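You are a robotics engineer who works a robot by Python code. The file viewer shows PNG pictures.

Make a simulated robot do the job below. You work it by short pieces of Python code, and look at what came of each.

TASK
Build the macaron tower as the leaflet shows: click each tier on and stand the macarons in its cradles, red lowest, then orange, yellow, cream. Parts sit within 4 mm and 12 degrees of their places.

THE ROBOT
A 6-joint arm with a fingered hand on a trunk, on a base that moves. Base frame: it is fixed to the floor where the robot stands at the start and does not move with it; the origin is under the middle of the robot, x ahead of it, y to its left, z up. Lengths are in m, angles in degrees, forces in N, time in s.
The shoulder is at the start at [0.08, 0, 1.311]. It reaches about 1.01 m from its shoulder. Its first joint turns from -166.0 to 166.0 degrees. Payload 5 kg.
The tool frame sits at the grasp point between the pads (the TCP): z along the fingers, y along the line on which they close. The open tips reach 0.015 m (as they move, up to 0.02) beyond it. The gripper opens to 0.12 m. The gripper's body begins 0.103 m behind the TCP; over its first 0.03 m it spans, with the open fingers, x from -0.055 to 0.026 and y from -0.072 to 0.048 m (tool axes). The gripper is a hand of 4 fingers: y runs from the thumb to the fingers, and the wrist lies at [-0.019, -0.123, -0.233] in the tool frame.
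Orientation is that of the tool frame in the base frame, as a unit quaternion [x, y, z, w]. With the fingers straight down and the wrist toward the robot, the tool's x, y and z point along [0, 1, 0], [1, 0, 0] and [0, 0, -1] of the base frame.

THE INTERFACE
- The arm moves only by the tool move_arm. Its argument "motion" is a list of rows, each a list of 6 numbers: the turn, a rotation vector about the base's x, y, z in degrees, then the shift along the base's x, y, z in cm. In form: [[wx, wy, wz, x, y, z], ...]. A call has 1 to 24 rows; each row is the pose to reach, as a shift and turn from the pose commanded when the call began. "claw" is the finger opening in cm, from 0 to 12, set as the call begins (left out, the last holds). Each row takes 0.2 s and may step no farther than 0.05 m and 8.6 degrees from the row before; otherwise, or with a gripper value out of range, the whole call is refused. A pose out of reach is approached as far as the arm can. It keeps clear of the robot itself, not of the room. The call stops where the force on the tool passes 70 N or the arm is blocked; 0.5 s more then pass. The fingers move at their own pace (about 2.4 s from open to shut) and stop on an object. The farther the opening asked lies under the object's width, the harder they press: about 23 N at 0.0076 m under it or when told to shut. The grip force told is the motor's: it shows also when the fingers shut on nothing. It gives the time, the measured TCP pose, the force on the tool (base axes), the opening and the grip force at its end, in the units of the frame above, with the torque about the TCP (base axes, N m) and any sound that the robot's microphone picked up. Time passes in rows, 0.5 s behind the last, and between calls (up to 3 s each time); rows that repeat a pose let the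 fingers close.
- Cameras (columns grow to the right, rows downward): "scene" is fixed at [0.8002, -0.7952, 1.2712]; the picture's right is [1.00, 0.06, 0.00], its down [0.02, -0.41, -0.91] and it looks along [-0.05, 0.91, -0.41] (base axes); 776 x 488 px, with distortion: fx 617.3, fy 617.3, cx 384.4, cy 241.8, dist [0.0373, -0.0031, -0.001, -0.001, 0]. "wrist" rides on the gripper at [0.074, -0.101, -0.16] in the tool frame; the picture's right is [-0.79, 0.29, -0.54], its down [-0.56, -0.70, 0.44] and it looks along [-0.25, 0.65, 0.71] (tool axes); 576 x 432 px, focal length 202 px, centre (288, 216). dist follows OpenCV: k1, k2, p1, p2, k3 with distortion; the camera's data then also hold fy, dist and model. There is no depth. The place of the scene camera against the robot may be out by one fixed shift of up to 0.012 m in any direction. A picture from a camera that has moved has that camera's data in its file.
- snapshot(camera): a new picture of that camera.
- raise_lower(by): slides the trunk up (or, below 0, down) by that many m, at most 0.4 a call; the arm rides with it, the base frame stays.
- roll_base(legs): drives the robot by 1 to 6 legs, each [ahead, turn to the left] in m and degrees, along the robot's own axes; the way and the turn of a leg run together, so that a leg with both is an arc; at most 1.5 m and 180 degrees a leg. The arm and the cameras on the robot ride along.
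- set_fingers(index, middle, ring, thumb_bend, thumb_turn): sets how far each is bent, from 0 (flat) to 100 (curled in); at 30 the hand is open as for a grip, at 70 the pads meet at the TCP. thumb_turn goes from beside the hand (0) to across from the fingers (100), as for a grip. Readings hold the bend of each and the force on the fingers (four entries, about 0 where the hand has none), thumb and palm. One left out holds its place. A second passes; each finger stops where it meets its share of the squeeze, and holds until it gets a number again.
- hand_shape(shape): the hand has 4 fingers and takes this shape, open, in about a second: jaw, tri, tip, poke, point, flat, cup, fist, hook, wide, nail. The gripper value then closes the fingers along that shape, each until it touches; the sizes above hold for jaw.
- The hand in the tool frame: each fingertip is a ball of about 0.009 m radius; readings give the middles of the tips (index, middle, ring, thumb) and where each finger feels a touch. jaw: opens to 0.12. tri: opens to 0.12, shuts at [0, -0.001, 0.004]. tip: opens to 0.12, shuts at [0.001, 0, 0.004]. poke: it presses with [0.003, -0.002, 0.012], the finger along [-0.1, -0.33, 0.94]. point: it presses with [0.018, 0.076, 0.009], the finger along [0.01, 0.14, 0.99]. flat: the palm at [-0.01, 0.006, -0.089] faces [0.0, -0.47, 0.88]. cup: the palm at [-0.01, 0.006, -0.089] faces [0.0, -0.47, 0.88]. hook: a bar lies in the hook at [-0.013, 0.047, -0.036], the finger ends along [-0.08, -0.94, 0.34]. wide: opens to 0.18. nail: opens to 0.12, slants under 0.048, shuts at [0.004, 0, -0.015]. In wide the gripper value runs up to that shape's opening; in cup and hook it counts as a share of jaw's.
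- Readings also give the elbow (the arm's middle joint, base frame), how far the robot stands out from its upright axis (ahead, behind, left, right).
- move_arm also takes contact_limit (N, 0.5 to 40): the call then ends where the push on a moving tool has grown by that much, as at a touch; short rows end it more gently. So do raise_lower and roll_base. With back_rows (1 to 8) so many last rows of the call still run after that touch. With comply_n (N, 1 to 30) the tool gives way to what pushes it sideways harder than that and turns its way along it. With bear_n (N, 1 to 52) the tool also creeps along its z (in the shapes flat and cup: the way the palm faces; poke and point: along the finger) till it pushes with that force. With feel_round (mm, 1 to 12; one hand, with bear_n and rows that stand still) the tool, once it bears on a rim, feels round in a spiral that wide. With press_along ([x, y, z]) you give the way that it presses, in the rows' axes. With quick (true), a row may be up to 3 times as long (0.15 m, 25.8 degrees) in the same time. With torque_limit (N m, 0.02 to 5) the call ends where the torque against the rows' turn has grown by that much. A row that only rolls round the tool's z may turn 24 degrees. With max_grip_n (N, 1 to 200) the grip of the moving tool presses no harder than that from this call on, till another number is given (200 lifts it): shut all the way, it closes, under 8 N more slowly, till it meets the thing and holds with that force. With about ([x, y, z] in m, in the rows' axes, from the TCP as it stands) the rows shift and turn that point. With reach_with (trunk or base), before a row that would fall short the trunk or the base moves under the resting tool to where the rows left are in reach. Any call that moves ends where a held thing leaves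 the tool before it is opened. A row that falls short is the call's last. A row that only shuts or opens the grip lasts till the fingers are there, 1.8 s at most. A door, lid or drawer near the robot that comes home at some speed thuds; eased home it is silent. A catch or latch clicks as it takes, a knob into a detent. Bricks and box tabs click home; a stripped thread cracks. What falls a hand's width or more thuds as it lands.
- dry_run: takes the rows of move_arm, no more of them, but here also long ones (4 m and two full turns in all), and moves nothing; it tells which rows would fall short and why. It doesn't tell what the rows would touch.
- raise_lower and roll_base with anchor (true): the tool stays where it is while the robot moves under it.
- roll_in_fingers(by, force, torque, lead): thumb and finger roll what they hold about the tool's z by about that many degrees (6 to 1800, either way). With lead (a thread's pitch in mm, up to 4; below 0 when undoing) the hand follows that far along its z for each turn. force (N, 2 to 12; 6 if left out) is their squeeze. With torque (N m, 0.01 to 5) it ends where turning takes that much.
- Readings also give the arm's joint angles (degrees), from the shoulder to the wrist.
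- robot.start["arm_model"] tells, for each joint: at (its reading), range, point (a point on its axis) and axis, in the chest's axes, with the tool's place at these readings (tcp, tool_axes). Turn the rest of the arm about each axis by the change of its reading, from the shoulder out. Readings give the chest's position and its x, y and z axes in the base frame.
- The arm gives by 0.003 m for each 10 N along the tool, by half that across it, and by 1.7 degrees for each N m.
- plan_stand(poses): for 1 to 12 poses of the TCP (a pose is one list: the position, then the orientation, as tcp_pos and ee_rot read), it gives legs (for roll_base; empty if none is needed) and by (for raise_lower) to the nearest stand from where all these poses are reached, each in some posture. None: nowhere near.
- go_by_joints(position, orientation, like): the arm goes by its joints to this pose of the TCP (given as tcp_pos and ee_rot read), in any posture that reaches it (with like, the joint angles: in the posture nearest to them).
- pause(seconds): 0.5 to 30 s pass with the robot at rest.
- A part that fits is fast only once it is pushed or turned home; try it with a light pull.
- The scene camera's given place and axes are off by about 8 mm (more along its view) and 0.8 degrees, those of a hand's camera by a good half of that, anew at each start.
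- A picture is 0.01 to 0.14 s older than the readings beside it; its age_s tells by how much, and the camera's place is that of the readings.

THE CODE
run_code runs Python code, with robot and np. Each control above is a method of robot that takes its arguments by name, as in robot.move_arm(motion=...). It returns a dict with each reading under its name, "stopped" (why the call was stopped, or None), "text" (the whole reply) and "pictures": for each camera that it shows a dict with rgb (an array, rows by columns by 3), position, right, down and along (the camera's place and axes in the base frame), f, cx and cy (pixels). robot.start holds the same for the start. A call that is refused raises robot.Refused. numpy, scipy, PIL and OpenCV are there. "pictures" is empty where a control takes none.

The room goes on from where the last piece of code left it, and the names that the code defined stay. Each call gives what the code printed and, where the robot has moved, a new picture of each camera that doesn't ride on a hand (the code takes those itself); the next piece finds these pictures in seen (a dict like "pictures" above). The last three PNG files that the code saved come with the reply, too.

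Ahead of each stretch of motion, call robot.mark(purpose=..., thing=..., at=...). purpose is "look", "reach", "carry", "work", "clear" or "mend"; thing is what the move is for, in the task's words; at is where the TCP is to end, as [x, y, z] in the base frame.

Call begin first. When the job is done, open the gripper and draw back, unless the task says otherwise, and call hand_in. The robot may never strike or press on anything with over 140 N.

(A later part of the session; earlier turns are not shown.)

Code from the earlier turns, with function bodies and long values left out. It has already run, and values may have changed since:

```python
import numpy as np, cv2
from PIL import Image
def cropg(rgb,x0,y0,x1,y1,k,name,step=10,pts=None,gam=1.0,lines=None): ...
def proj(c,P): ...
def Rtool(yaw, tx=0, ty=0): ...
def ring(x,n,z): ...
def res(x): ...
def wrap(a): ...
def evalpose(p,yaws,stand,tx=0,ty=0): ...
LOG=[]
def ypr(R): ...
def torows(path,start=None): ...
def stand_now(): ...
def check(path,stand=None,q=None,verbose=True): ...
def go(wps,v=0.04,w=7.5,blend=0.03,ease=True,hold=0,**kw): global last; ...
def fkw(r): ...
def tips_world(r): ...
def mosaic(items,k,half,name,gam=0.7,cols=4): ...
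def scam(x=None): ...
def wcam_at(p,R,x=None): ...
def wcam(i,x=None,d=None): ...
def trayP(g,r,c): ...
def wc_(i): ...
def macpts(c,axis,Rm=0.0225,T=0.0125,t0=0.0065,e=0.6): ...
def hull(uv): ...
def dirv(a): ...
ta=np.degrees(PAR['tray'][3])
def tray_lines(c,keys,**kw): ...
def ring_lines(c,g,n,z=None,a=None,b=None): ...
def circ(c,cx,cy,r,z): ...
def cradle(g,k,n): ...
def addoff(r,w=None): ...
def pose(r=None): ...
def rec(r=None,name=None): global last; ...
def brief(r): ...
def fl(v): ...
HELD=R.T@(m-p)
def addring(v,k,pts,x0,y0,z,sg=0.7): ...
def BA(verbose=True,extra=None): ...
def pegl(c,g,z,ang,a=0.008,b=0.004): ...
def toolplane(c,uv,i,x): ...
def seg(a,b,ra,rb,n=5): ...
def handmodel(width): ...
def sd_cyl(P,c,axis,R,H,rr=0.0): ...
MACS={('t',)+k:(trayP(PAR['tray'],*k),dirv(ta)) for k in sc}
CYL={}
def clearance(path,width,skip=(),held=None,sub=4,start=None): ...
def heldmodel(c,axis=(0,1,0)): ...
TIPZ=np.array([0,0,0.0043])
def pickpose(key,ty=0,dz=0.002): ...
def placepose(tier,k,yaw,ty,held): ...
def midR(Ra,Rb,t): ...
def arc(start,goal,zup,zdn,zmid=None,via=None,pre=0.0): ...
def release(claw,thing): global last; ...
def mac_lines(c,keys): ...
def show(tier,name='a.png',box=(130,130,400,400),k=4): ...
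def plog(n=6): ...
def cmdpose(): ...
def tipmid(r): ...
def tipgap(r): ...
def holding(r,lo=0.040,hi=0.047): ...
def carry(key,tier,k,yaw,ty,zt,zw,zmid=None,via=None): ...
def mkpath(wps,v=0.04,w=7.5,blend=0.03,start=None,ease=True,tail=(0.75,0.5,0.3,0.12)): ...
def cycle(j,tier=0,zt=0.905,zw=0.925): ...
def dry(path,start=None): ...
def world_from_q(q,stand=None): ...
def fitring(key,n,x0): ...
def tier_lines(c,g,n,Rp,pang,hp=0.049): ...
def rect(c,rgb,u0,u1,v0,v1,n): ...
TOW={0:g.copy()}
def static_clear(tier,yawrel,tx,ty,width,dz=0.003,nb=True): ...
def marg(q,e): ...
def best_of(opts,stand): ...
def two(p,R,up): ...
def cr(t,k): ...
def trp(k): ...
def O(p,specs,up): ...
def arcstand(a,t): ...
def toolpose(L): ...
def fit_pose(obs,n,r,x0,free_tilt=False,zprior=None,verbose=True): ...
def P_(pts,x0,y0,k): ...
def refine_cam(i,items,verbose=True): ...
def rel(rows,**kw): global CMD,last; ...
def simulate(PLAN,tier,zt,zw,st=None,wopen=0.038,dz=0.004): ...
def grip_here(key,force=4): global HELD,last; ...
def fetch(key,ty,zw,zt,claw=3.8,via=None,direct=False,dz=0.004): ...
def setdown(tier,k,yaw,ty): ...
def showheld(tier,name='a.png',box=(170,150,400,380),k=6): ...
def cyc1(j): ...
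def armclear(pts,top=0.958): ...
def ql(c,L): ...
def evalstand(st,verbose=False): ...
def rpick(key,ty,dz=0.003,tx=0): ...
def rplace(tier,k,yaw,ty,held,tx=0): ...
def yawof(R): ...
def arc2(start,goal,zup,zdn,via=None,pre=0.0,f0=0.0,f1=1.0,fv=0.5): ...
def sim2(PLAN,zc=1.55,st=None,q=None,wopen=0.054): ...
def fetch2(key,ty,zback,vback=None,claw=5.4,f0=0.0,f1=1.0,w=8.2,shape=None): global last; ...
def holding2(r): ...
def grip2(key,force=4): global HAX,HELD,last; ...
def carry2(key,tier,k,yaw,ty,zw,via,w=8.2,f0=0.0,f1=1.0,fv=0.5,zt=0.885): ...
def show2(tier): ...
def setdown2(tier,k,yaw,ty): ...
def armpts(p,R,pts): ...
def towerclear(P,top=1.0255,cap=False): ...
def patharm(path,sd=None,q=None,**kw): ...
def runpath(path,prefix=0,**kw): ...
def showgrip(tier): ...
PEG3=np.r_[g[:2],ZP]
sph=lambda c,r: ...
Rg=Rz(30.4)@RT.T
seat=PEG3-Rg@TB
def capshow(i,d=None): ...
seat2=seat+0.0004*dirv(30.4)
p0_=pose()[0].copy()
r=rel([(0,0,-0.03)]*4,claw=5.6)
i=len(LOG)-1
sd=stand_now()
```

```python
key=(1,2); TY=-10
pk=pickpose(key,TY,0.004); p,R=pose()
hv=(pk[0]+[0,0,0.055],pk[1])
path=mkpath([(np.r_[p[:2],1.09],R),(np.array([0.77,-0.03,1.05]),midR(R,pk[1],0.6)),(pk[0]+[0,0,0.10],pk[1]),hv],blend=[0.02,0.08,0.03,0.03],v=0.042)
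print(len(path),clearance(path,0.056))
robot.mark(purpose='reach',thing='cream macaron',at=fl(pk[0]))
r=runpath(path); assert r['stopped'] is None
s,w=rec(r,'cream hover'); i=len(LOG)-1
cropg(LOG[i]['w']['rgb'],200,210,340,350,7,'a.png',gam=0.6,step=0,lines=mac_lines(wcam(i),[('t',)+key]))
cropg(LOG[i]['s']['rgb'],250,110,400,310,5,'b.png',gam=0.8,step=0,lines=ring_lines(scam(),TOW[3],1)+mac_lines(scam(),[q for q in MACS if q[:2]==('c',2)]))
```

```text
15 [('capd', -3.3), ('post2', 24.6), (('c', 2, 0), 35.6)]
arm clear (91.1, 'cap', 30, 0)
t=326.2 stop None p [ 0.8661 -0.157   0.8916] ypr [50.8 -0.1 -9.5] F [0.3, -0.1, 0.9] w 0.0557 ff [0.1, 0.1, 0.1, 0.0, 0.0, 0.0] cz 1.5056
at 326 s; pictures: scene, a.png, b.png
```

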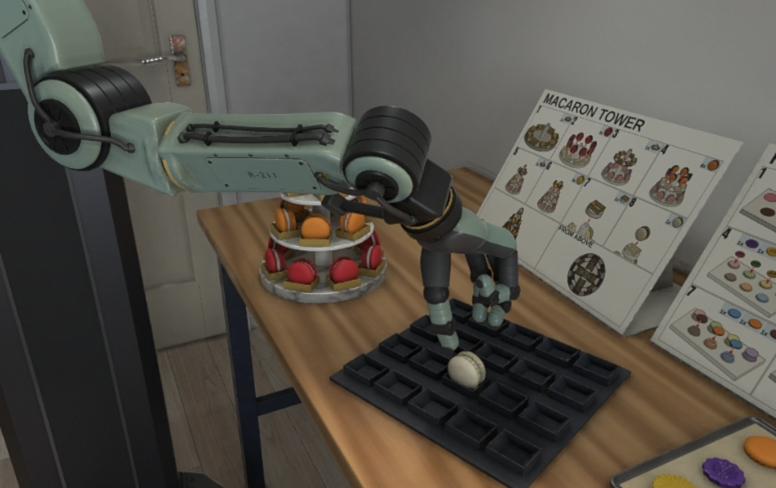

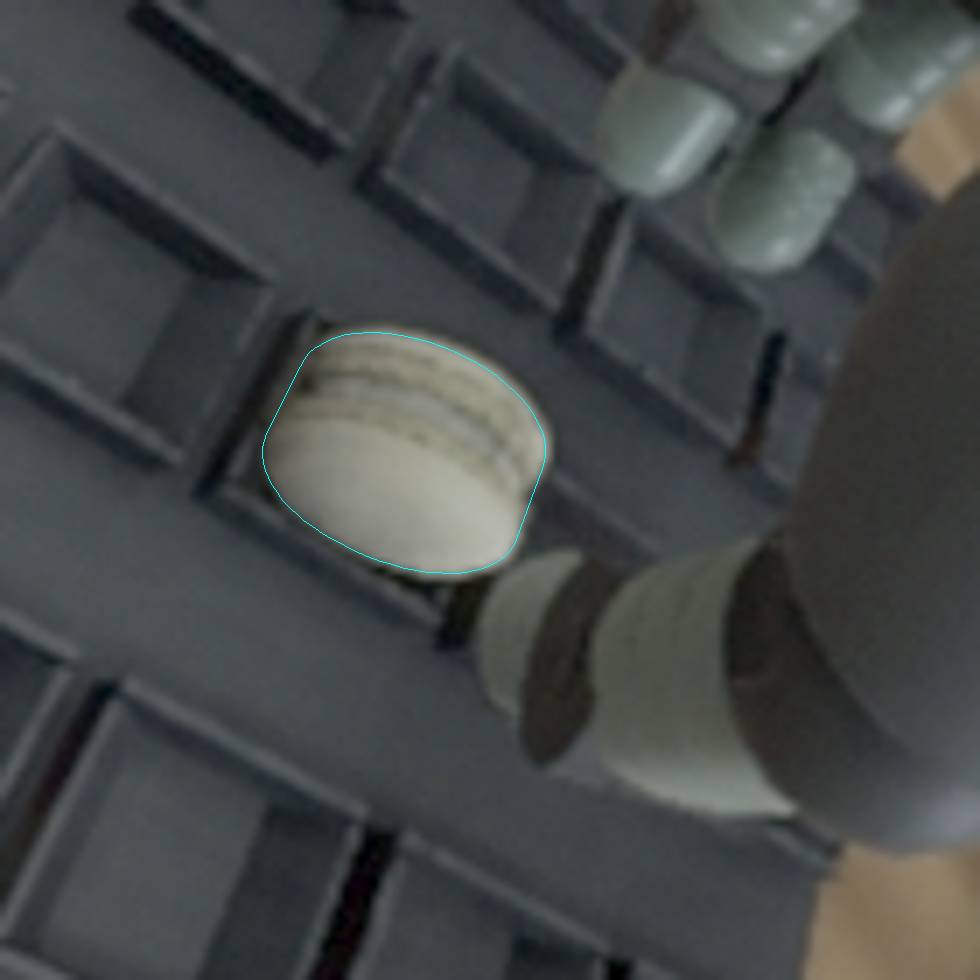

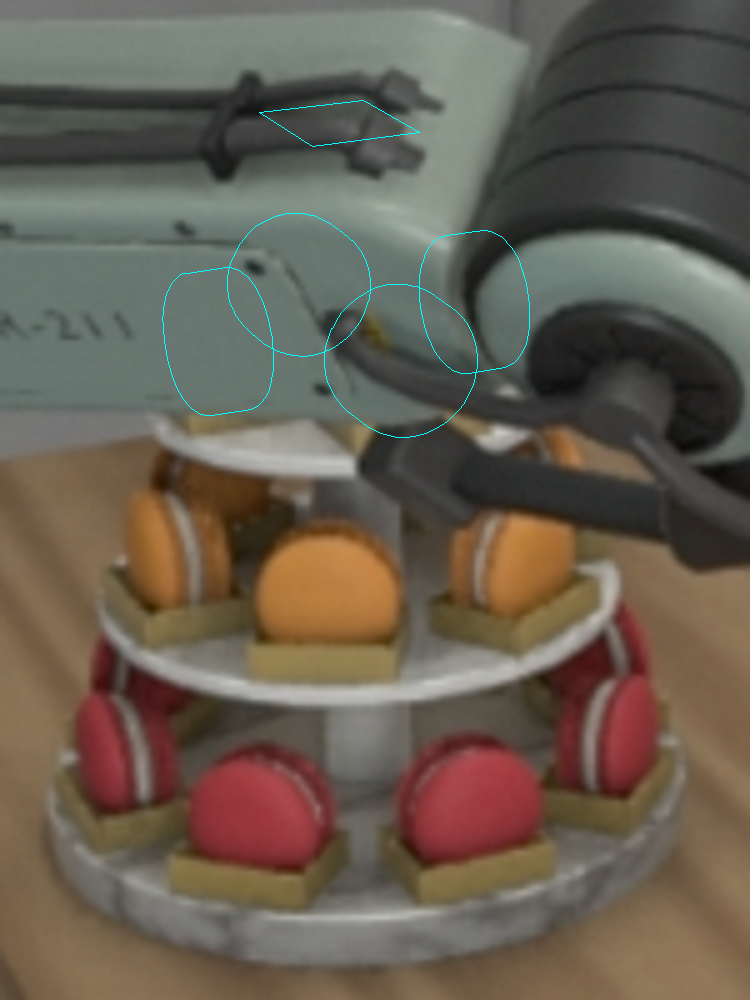

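```python
r=robot.hand_shape(shape='tip'); last=r
path=[(pk[0]+[0,0,dz],pk[1]) for dz in (0.051,0.044,0.036,0.028,0.020,0.012,0.006,0.002,0.0)]
r=runpath(path,claw=3.9); assert r['stopped'] is None
rec(r,'at cream'); p,R=pose(); e=R.T@(p-pk[0]); print('pick err',e*1e3,r['fingertips']); assert np.abs(e).max()<0.004
grip_here(key); HAX=np.array([0,1.,0]); p,R=pose(); HAX=R.T@dirv(ta)
i=len(LOG)-1; c=wcam(i); p,R=toolpose(LOG[i])
cropg(LOG[i]['w']['rgb'],230,200,350,320,8,'a.png',gam=0.6,step=20,lines=[hull(proj(c,macpts(p+R@HELD,R@HAX,T=0.0138)))])
g_,R_,cen,a=placepose(3,0,30,TY,HELD)
p,R=pose()
path=mkpath([(np.r_[p[:2],0.89],R),(np.array([0.77,-0.02,1.08]),midR(R,R_,0.6)),(g_+[0,0,0.045],R_),(g_+[0,0,0.017],R_)],blend=[0.03,0.06,0.02,0.02])
print(len(path),patharm(path,cap=True),np.round(check(path,verbose=False)[:3],4),clearance(path,0.0245,held=heldmodel(HELD,HAX)),clearance(path[:-4],0.0245,held=heldmodel(HELD,HAX)),dry(path).get('would fall short'))
```

```text
arm clear (210.1, 't2', 12, 8)
t=329.5 stop None p [ 0.8656 -0.1585  0.8363] ypr [ 50.7  -0.1 -10. ] F [0.4, 0.2, -0.1] w 0.0362 ff [0.1, 0.0, 0.1, 0.0, 0.0, 0.1] cz 1.5056
pick err [-0.0319 -0.4185  0.0291] [[0.0002, 0.0281, 0.0048], [-0.0125, -0.0045, -0.0561], [-0.033, -0.0078, -0.0651], [-0.0009, -0.0302, 0.0037]]
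t=330.8 stop None p [ 0.8658 -0.1585  0.8362] ypr [ 50.7  -0.1 -10. ] F [-0.21, -0.07, -0.05] w 0.0232 ff [4.2, 0.0, 0.0, 0.1, 4.2, 0.1] cz 1.5056
   > touch: [[0.0013, 0.0119, 0.0049], -, -, [0.0001, -0.015, 0.003]]
gap 0.043821798228735435
held [ 0.8609 -1.95    8.1218]
17 (104.6, 'cap', 30, 16) [9.4236 1.0984 0.    ] [('capd', 5.2), ('post2', 28.5), (('c', 2, 2), 55.5)] [('capd', 29.5), ('post2', 56.5), (('c', 2, 3), 69.1)] None
at 331 s; pictures: scene, a.png
```

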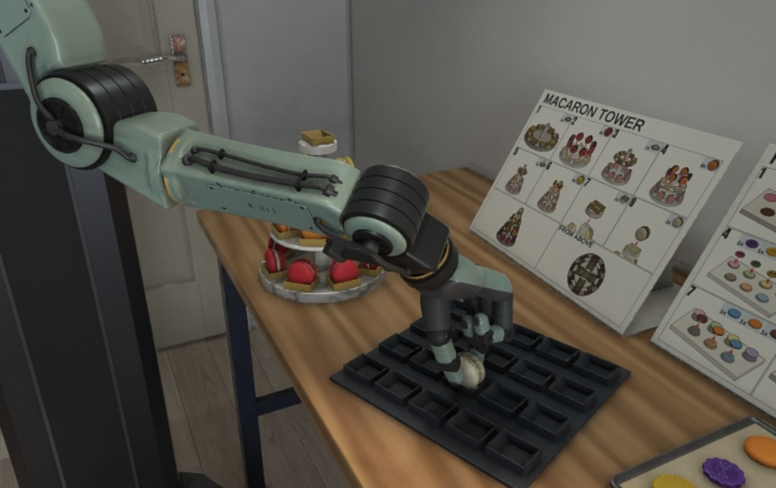

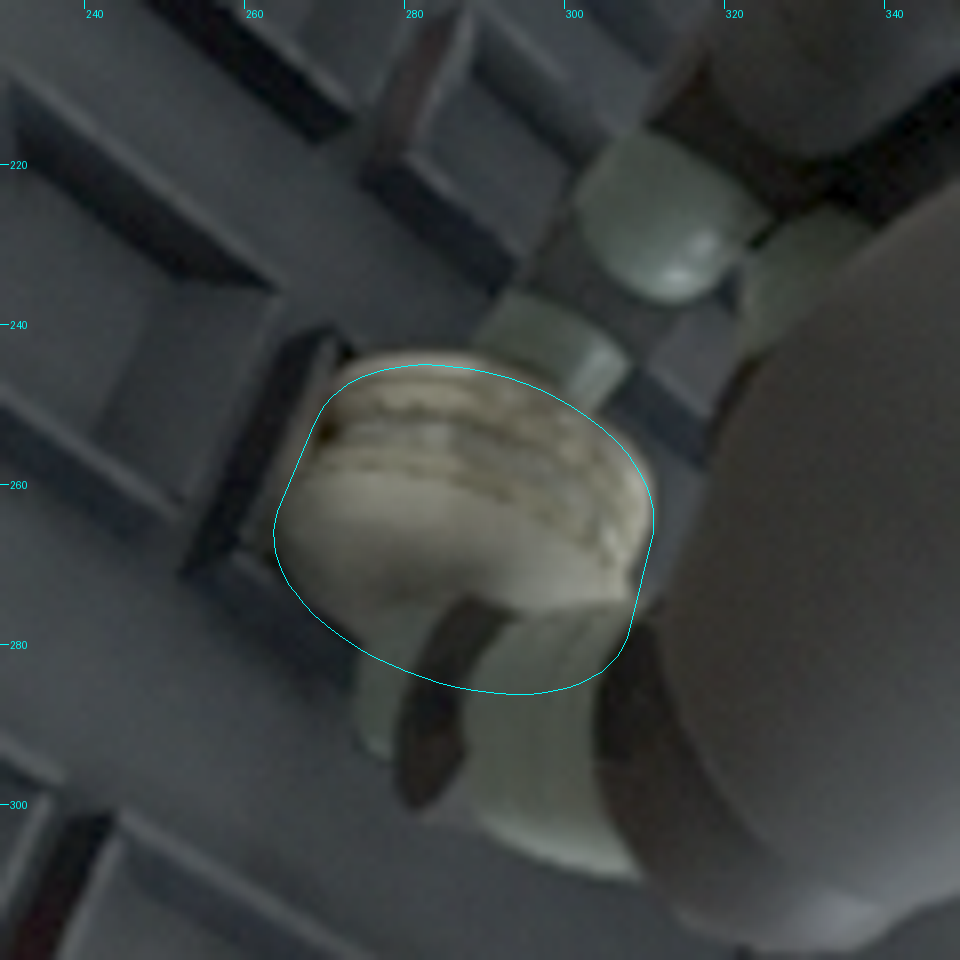

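```python
robot.mark(purpose='carry',thing='cream macaron',at=fl(g_))
r=runpath(path); assert r['stopped'] is None
rec(r,'over top'); print('gap',tipgap(r),r['fingertips']); assert holding(r); HELD[1]=tipmid(r)[1]+0.0003
print('over err',(pose()[0]-g_)*1e3)
def show3():
    i=len(LOG)-1; c=wcam(i); p,R=toolpose(LOG[i]); H=macpts(p+R@HELD,R@HAX,T=0.0138)
    cropg(LOG[i]['w']['rgb'],220,210,350,340,8,'a.png',gam=0.6,step=20,lines=ring_lines(c,TOW[3],1)+[hull(proj(c,H))])
    cropg(LOG[i]['s']['rgb'],270,80,370,180,10,'b.png',gam=0.8,step=20,lines=ring_lines(scam(),TOW[3],1)+[hull(proj(scam(),H))])
show3()
```

```text
arm clear (104.6, 'cap', 30, 16)
t=334.6 stop None p [0.645  0.1524 1.0767] ypr [ 30.6   0.1 -10.2] F [-0.5, -0.2, 0.9] w 0.0232 ff [4.0, 0.1, 0.0, 0.0, 4.2, 0.1] cz 1.5056
   > touch: [[0.0012, 0.0136, 0.0053], -, -, [-0.0006, -0.0163, 0.0034]]
gap 0.043821798228735435 [[0.0023, 0.0196, 0.0056], [-0.0105, -0.0033, -0.0653], [-0.0337, -0.0074, -0.0732], [-0.0002, -0.0241, 0.0035]]
over err [ 0.1003  0.4417 16.207 ]
at 335 s; pictures: scene, a.png, b.png
```

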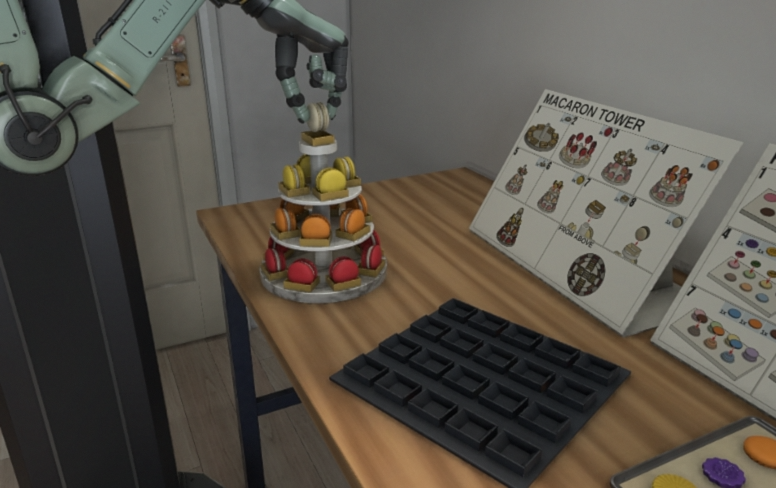

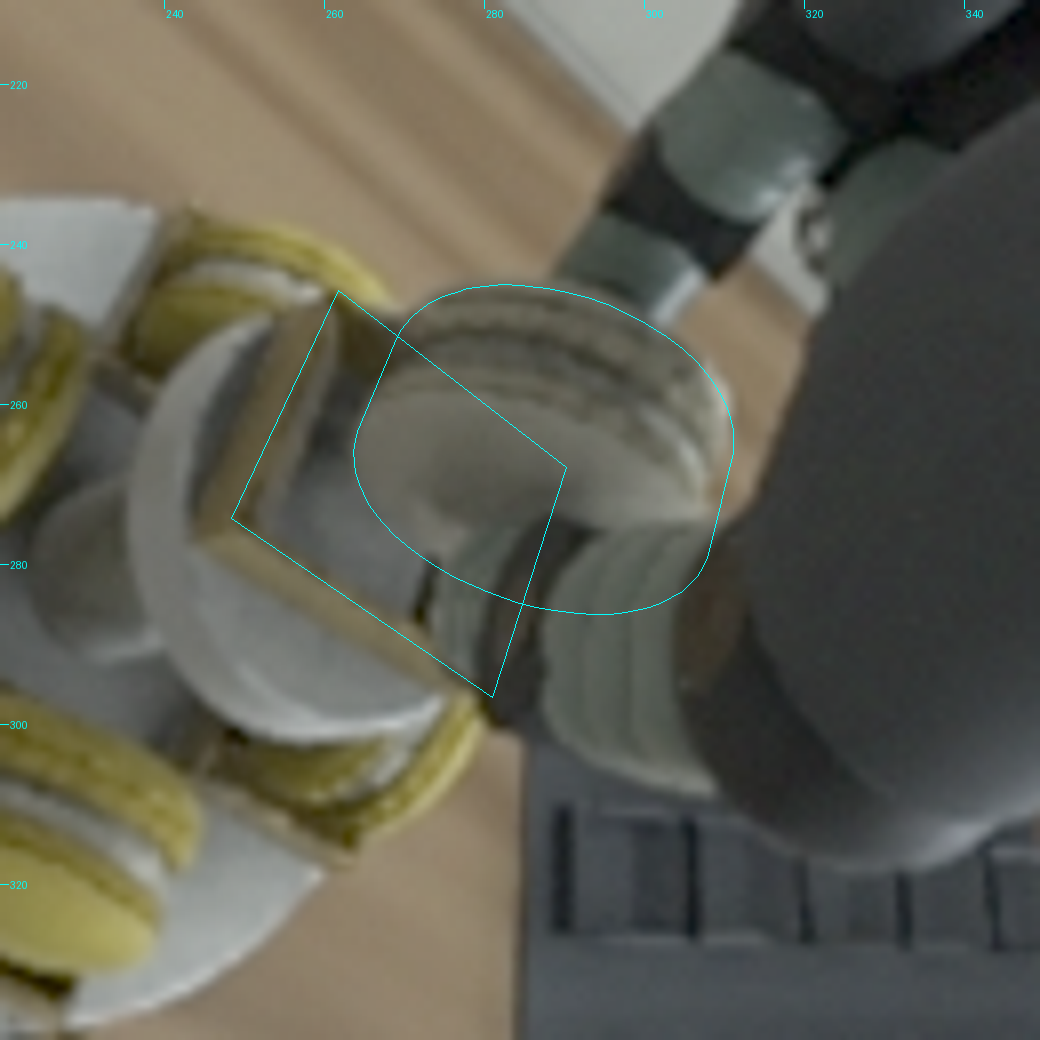

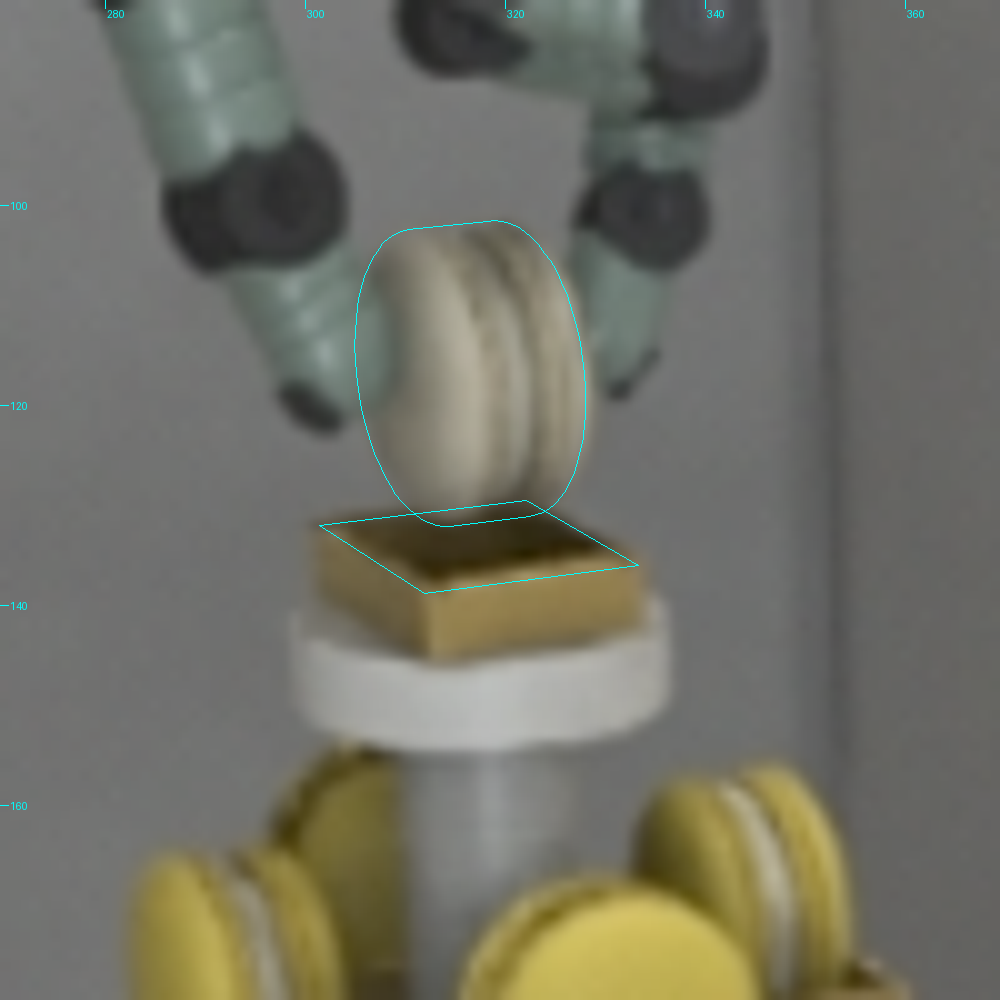

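```python
e=setdown(3,0,30,TY); show3()
p,R=pose()
Rend=Rtool(35,0,-10)
for end in [(0.66,-0.05,1.10),(0.62,-0.08,1.10),(0.70,-0.08,1.10)]:
    path=mkpath([(p+[0,0,0.055],R),(np.array(end),Rend)],blend=0.025)
    print(end,len(path),np.round(check(path,verbose=False)[:3],4),patharm(path,cap=True),clearance(path,0.042,skip=['capd']),dry(path).get('would fall short'))
```

```text
arm clear (85.6, 'cap', 30, 4)
t=336.4 stop stopped in row 5: the force on the tool changed by as much as was asked; the commanded pose now lies on the row's line, as far along as the tool got p [0.6451 0.1523 1.0607] ypr [ 30.6   0.  -10.1] F [-0.2, -0.2, 0.8] w 0.0237 ff [4.5, 0.0, 0.1, 0.1, 4.6, 0.0] cz 1.5056
   > touch: [[0.0007, 0.0128, 0.0047], -, -, [0.0, -0.015, 0.0028]]
   > stopped in row 5: the force on the tool changed by as much as was asked; the commanded pose now lies on the row's line, as far along as the tool got
set err mm [0.1669 0.2683 0.2479]
(0.66, -0.05, 1.1) 10 [1.8211 1.0969 0.    ] (105.2, 'cap', 30, 0) [(('c', 3, 0), 5.0), ('post2', 35.4), (('c', 2, 0), 52.3)] None
(0.62, -0.08, 1.1) 10 [0.     1.0969 0.0228] (107.3, 'cap', 30, 0) [(('c', 3, 0), 5.0), ('post2', 35.9), (('c', 2, 0), 52.8)] row 5, 6, 7, 8, 9, 10 (row 5: joint 3 at its end (1 is at the shoulder); short by 0.031 m and 1.0 degrees; the last pose is in reach with the trunk moved by 0.05 m; with reach_with the robot looks for a place from which the rows are in reach)
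(0.7, -0.08, 1.1) 10 [4.8066 1.0981 0.    ] (107.7, 'cap', 30, 0) [(('c', 3, 0), 5.0), ('post2', 36.0), (('c', 2, 0), 52.9)] None
at 336 s; pictures: scene, a.png, b.png
```

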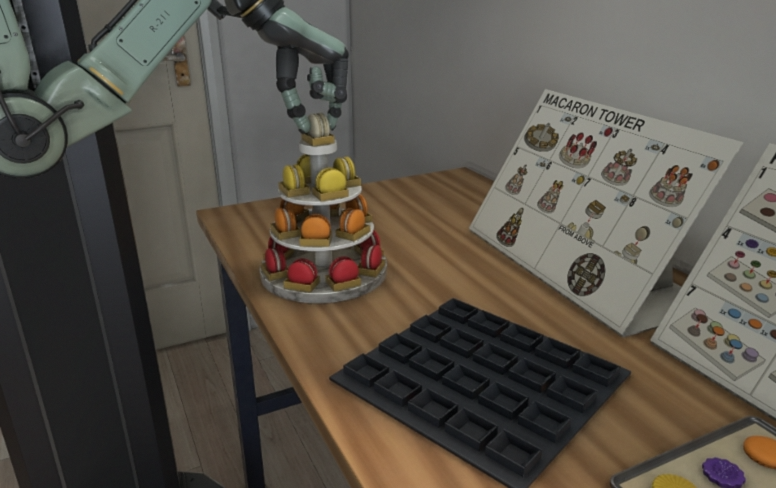

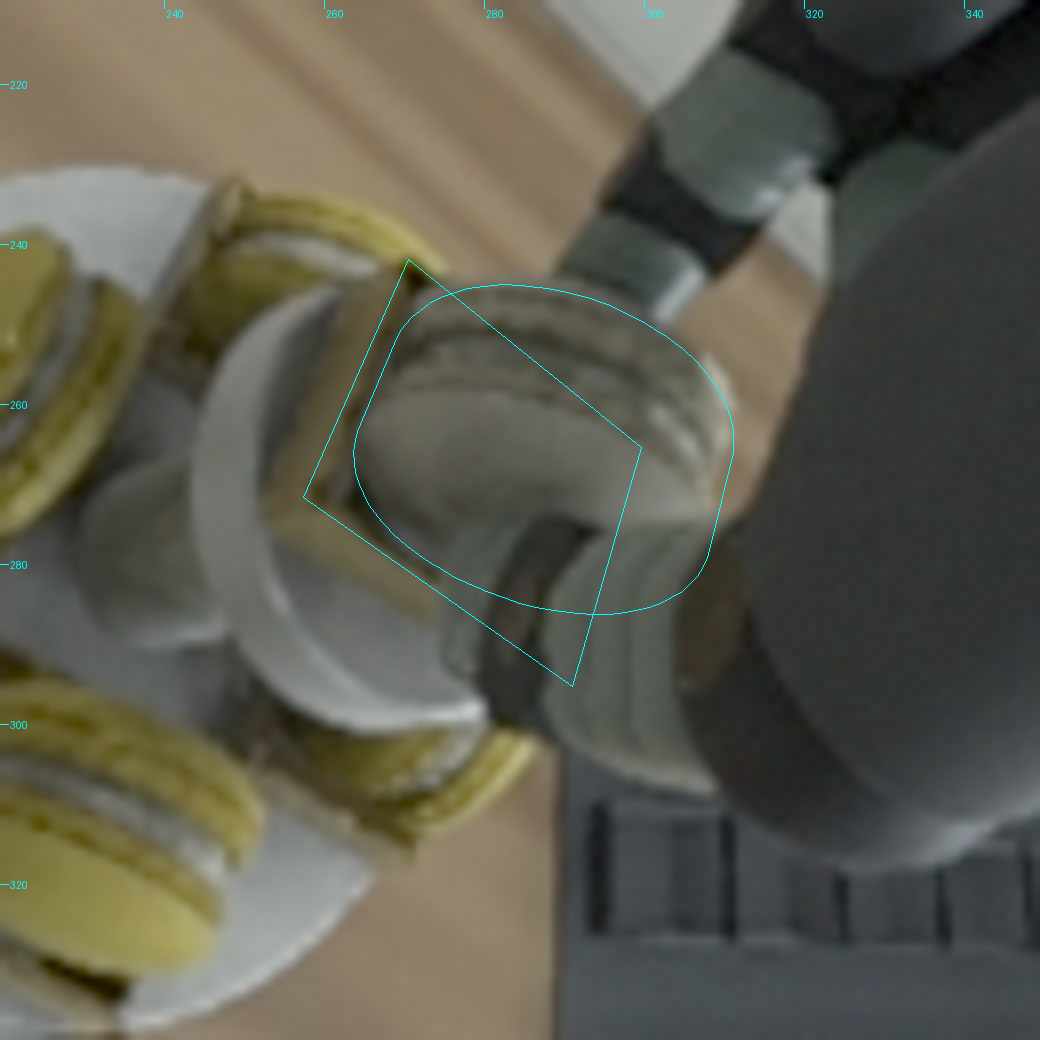

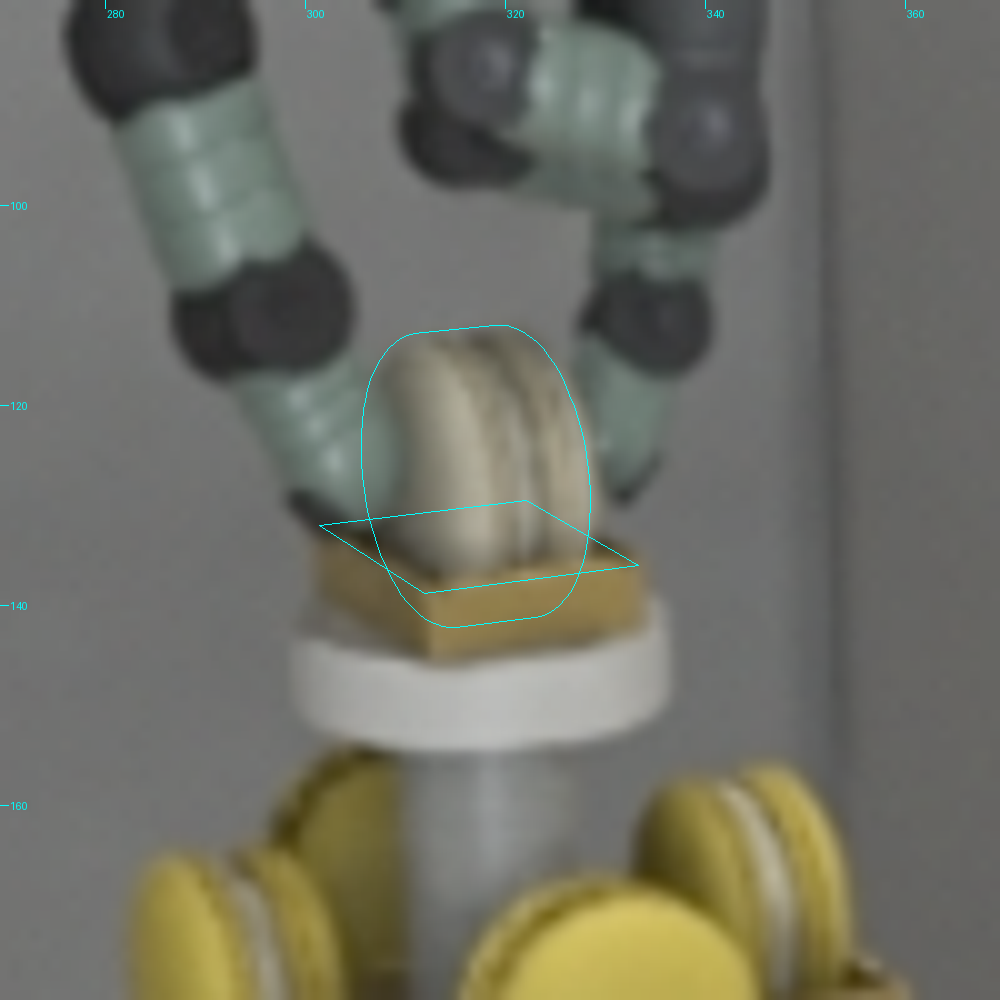

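```python
end=np.array([0.755,-0.045,1.125]); Rend=Rtool(35,0,-10)
p,R=pose(); path=mkpath([(p+[0,0,0.06],R),(end,Rend)],blend=0.025)
print(np.round(check(path,verbose=False)[:3],4),patharm(path,cap=True),clearance(path,0.045,skip=['capd']),dry(path).get('would fall short'))
assert not dry(path).get('would fall short')
release(4.6,'cream macaron'); rec(last,'rel top')
robot.mark(purpose='clear',thing='cream macaron',at=fl(end))
p,R=pose(); path=mkpath([(p+[0,0,0.06],R),(end,Rend)],blend=0.025)
r=runpath(path,claw=8); s,w=rec(r,'final'); i=len(LOG)-1
ALL=[q for q in MACS if q[0]=='c']; print(len(ALL))
cropg(s['rgb'],245,100,400,310,6,'a.png',gam=0.8,step=0)
cs=scam(); front=[q for q in ALL if q[1]>=2 or (MACS[q][0][1]<0.165)]
cropg(s['rgb'],245,100,400,310,6,'b.png',gam=0.8,step=0,lines=mac_lines(cs,front)+ring_lines(cs,TOW[3],1))
c=wcam(i); u=proj(c,np.array([[0.6435,0.1505,0.93]]))[0]; print(u); x0,y0=max(0,int(u[0])-90),max(0,int(u[1])-90)
cropg(w['rgb'],x0,y0,x0+180,y0+180,6,'c.png',gam=0.7,step=0,lines=mac_lines(c,[q for q in ALL if q[1]>=2]))
```

```text
[7.3672 1.0986 0.    ] (107.2, 'cap', 30, 0) [(('c', 3, 0), 6.5), ('post2', 36.4), (('c', 2, 0), 52.7)] None
released: w 0.045 [0.1, 0.0, 0.0, 0.1, 0.1, 0.0] None
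arm clear (106.6, 'cap', 30, 0)
t=340.6 stop None p [ 0.7552 -0.0447  1.1255] ypr [35.   0.1 -9.5] F [0.5, -0.7, -0.2] w 0.0824 ff [0.0, 0.0, 0.1, 0.1, 0.0, 0.0] cz 1.5056
19
[ 75.4815 185.3045]
at 341 s; pictures: scene, a.png, b.png, c.png
```

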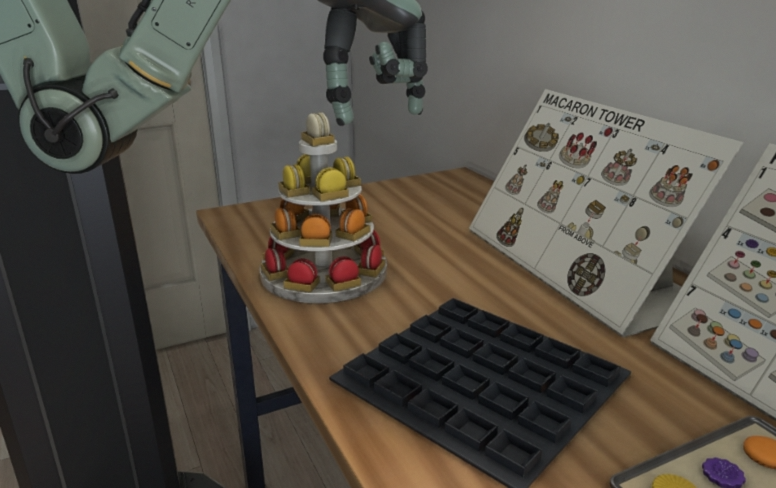

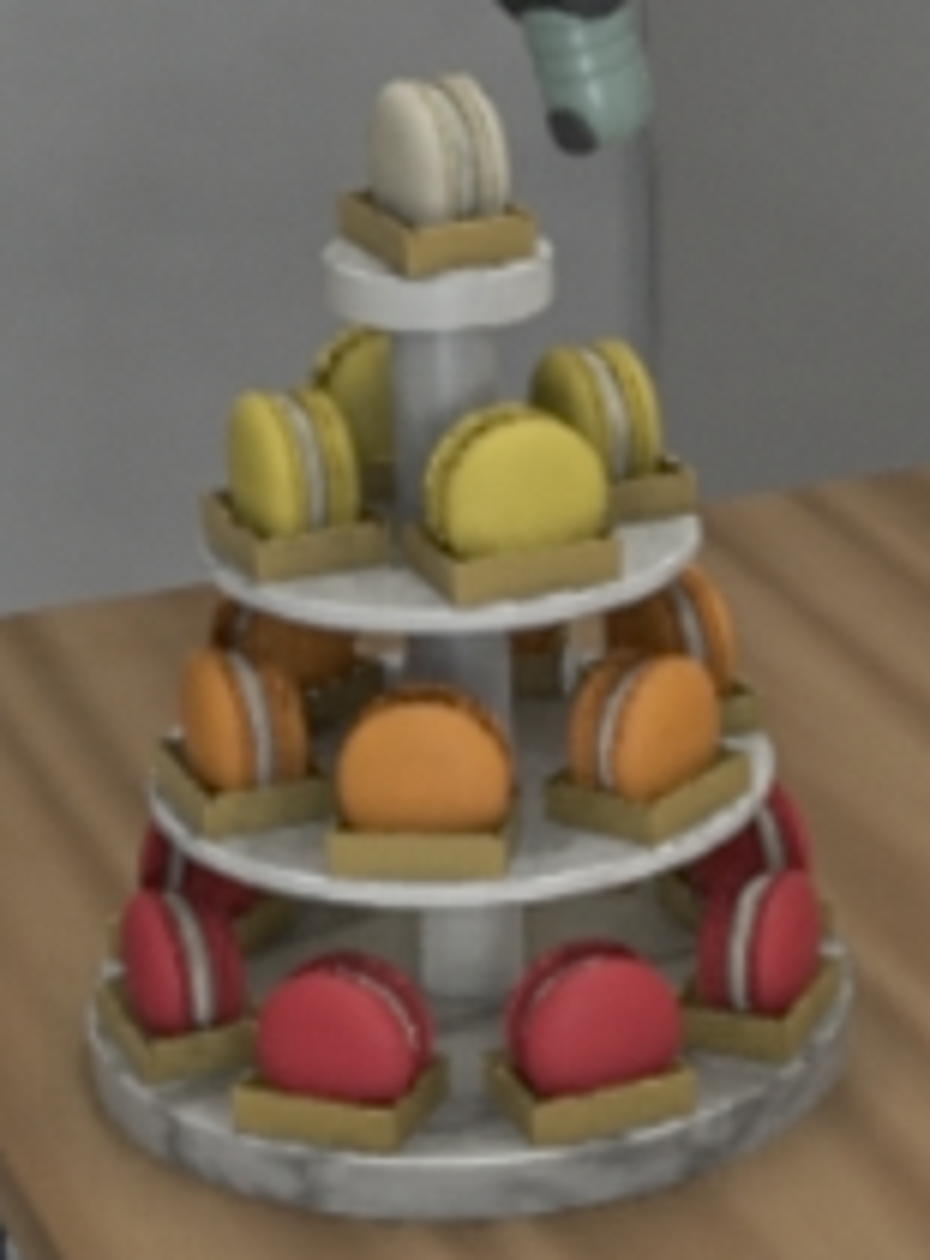

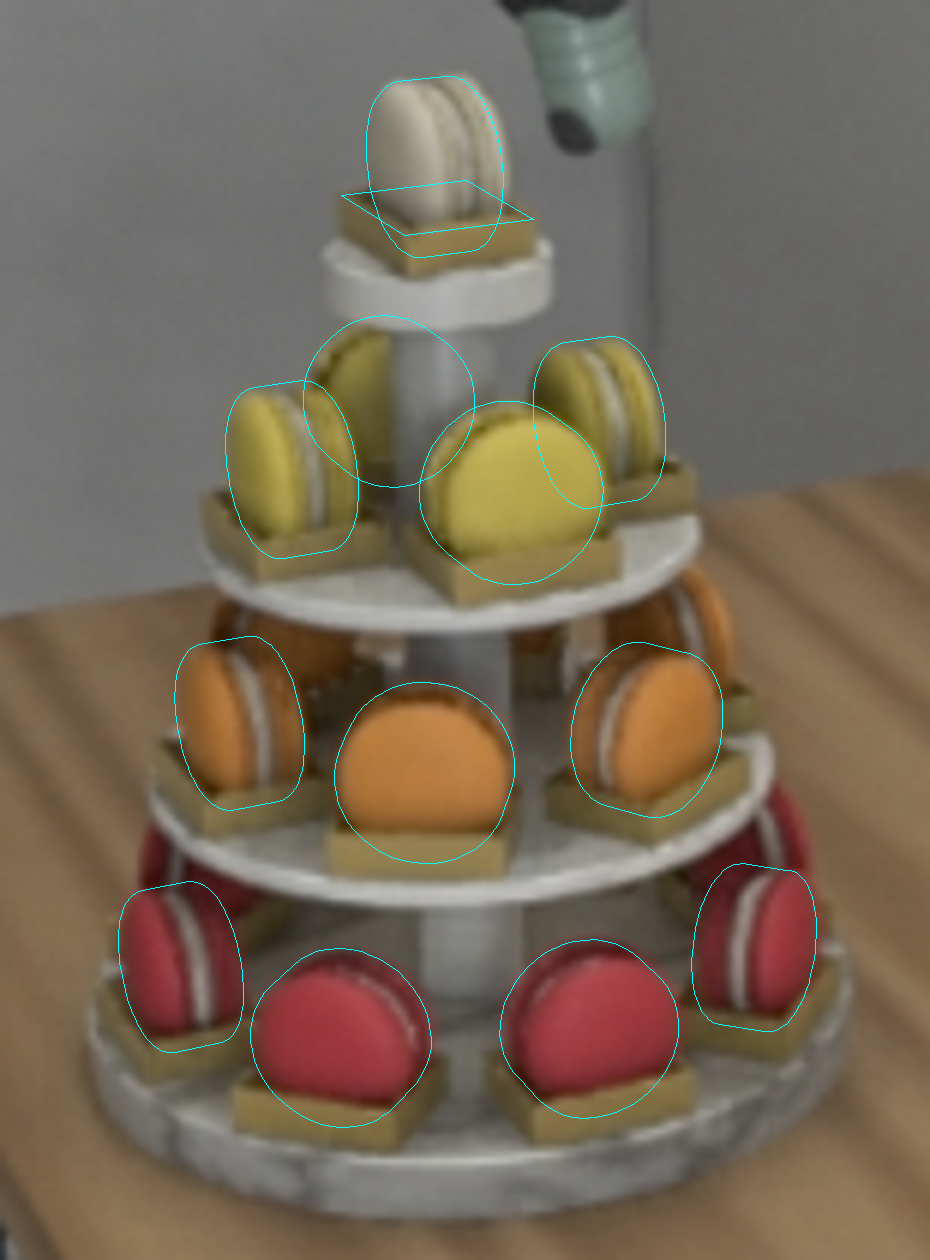

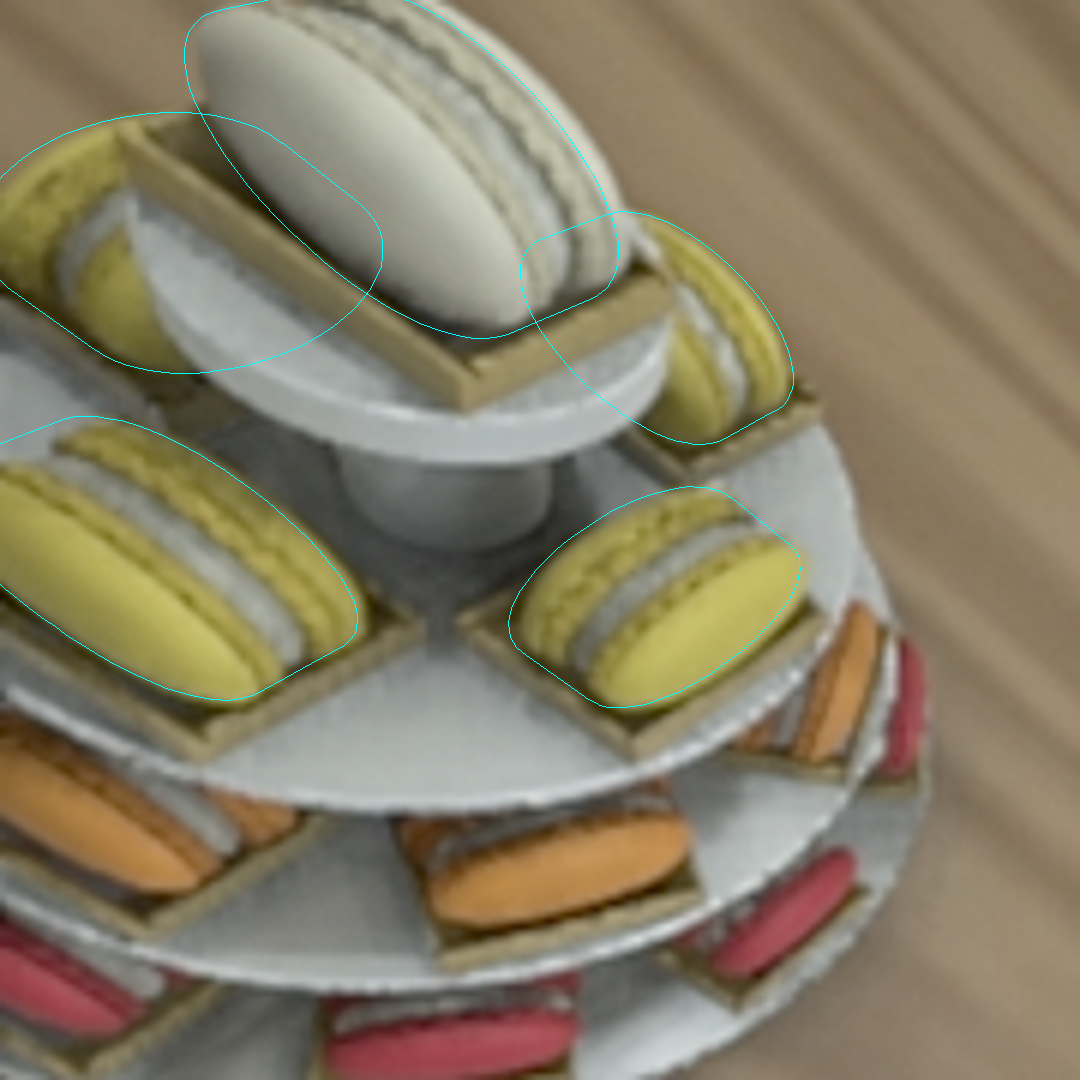

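```python
j=[n for n,L in enumerate(LOG) if L['name']=='rel top'][-1]; c=wcam(j)
far=[('c',0,1),('c',0,2),('c',0,3),('c',0,4),('c',1,1),('c',1,2),('c',1,3),('c',2,1),('c',2,2)]
cropg(LOG[j]['w']['rgb'],130,200,330,400,6,'a.png',gam=0.6,step=0,lines=mac_lines(c,far))
s0=robot.start['pictures']['scene']['rgb']; s1=LOG[-1]['s']['rgb']
d=np.abs(cv2.GaussianBlur(s0.astype(np.float32),(0,0),1.2)-cv2.GaussianBlur(s1.astype(np.float32),(0,0),1.2)).max(2)
Image.fromarray(np.vstack([np.hstack([s0,s1]),np.hstack([np.repeat(np.clip(d*4,0,255).astype(np.uint8)[...,None],3,2),cv2.resize(LOG[-1]['w']['rgb'],(776,488))])])).save('b.png')
print(pose()[0],np.linalg.norm(pose()[0][:2]-PEG3[:2]),last['gripper_width'],last['finger forces'])
```

```text
[ 0.7552 -0.0447  1.1255] 0.22490333476161478 0.0824 [0.0, 0.0, 0.1, 0.1, 0.0, 0.0]
at 341 s; pictures: a.png, b.png
```

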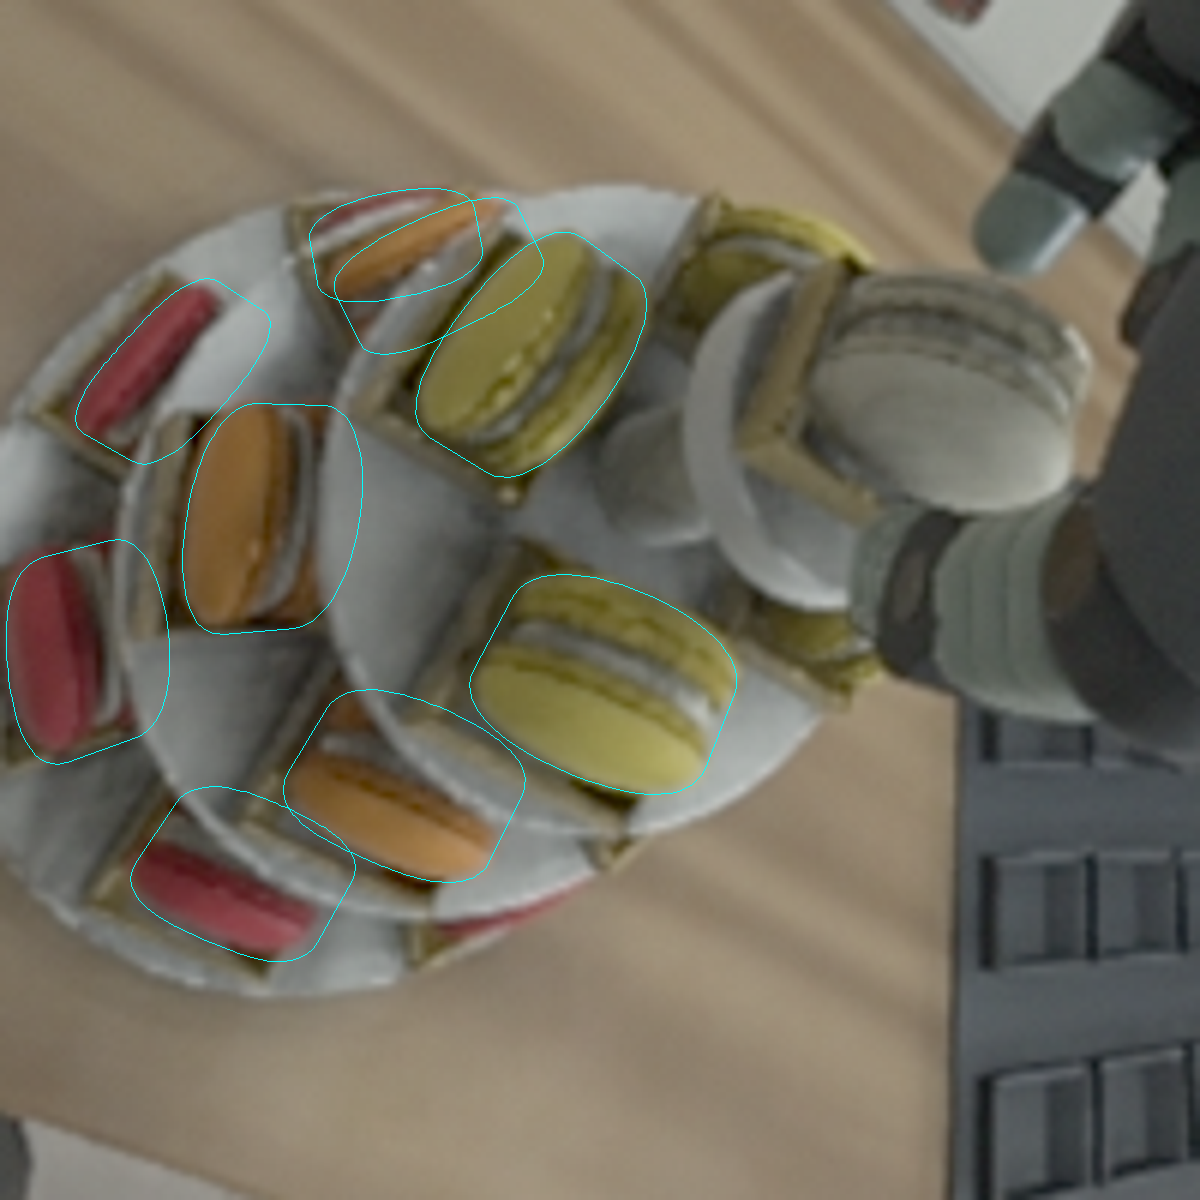

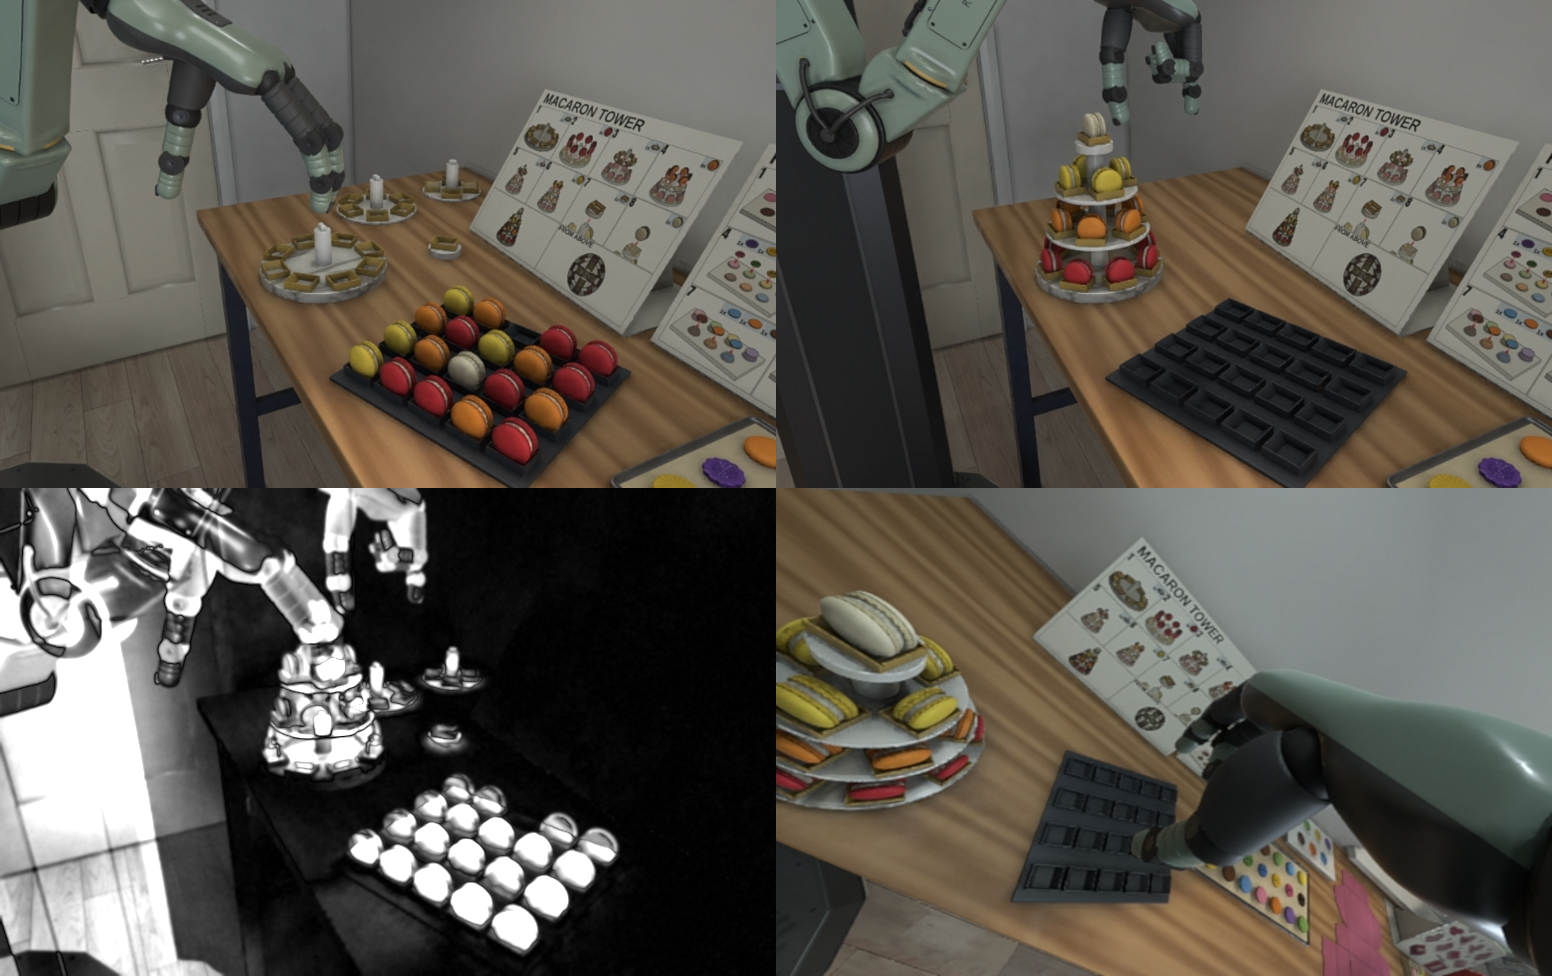

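Request:
hand_in()

```text
Handed in.
```

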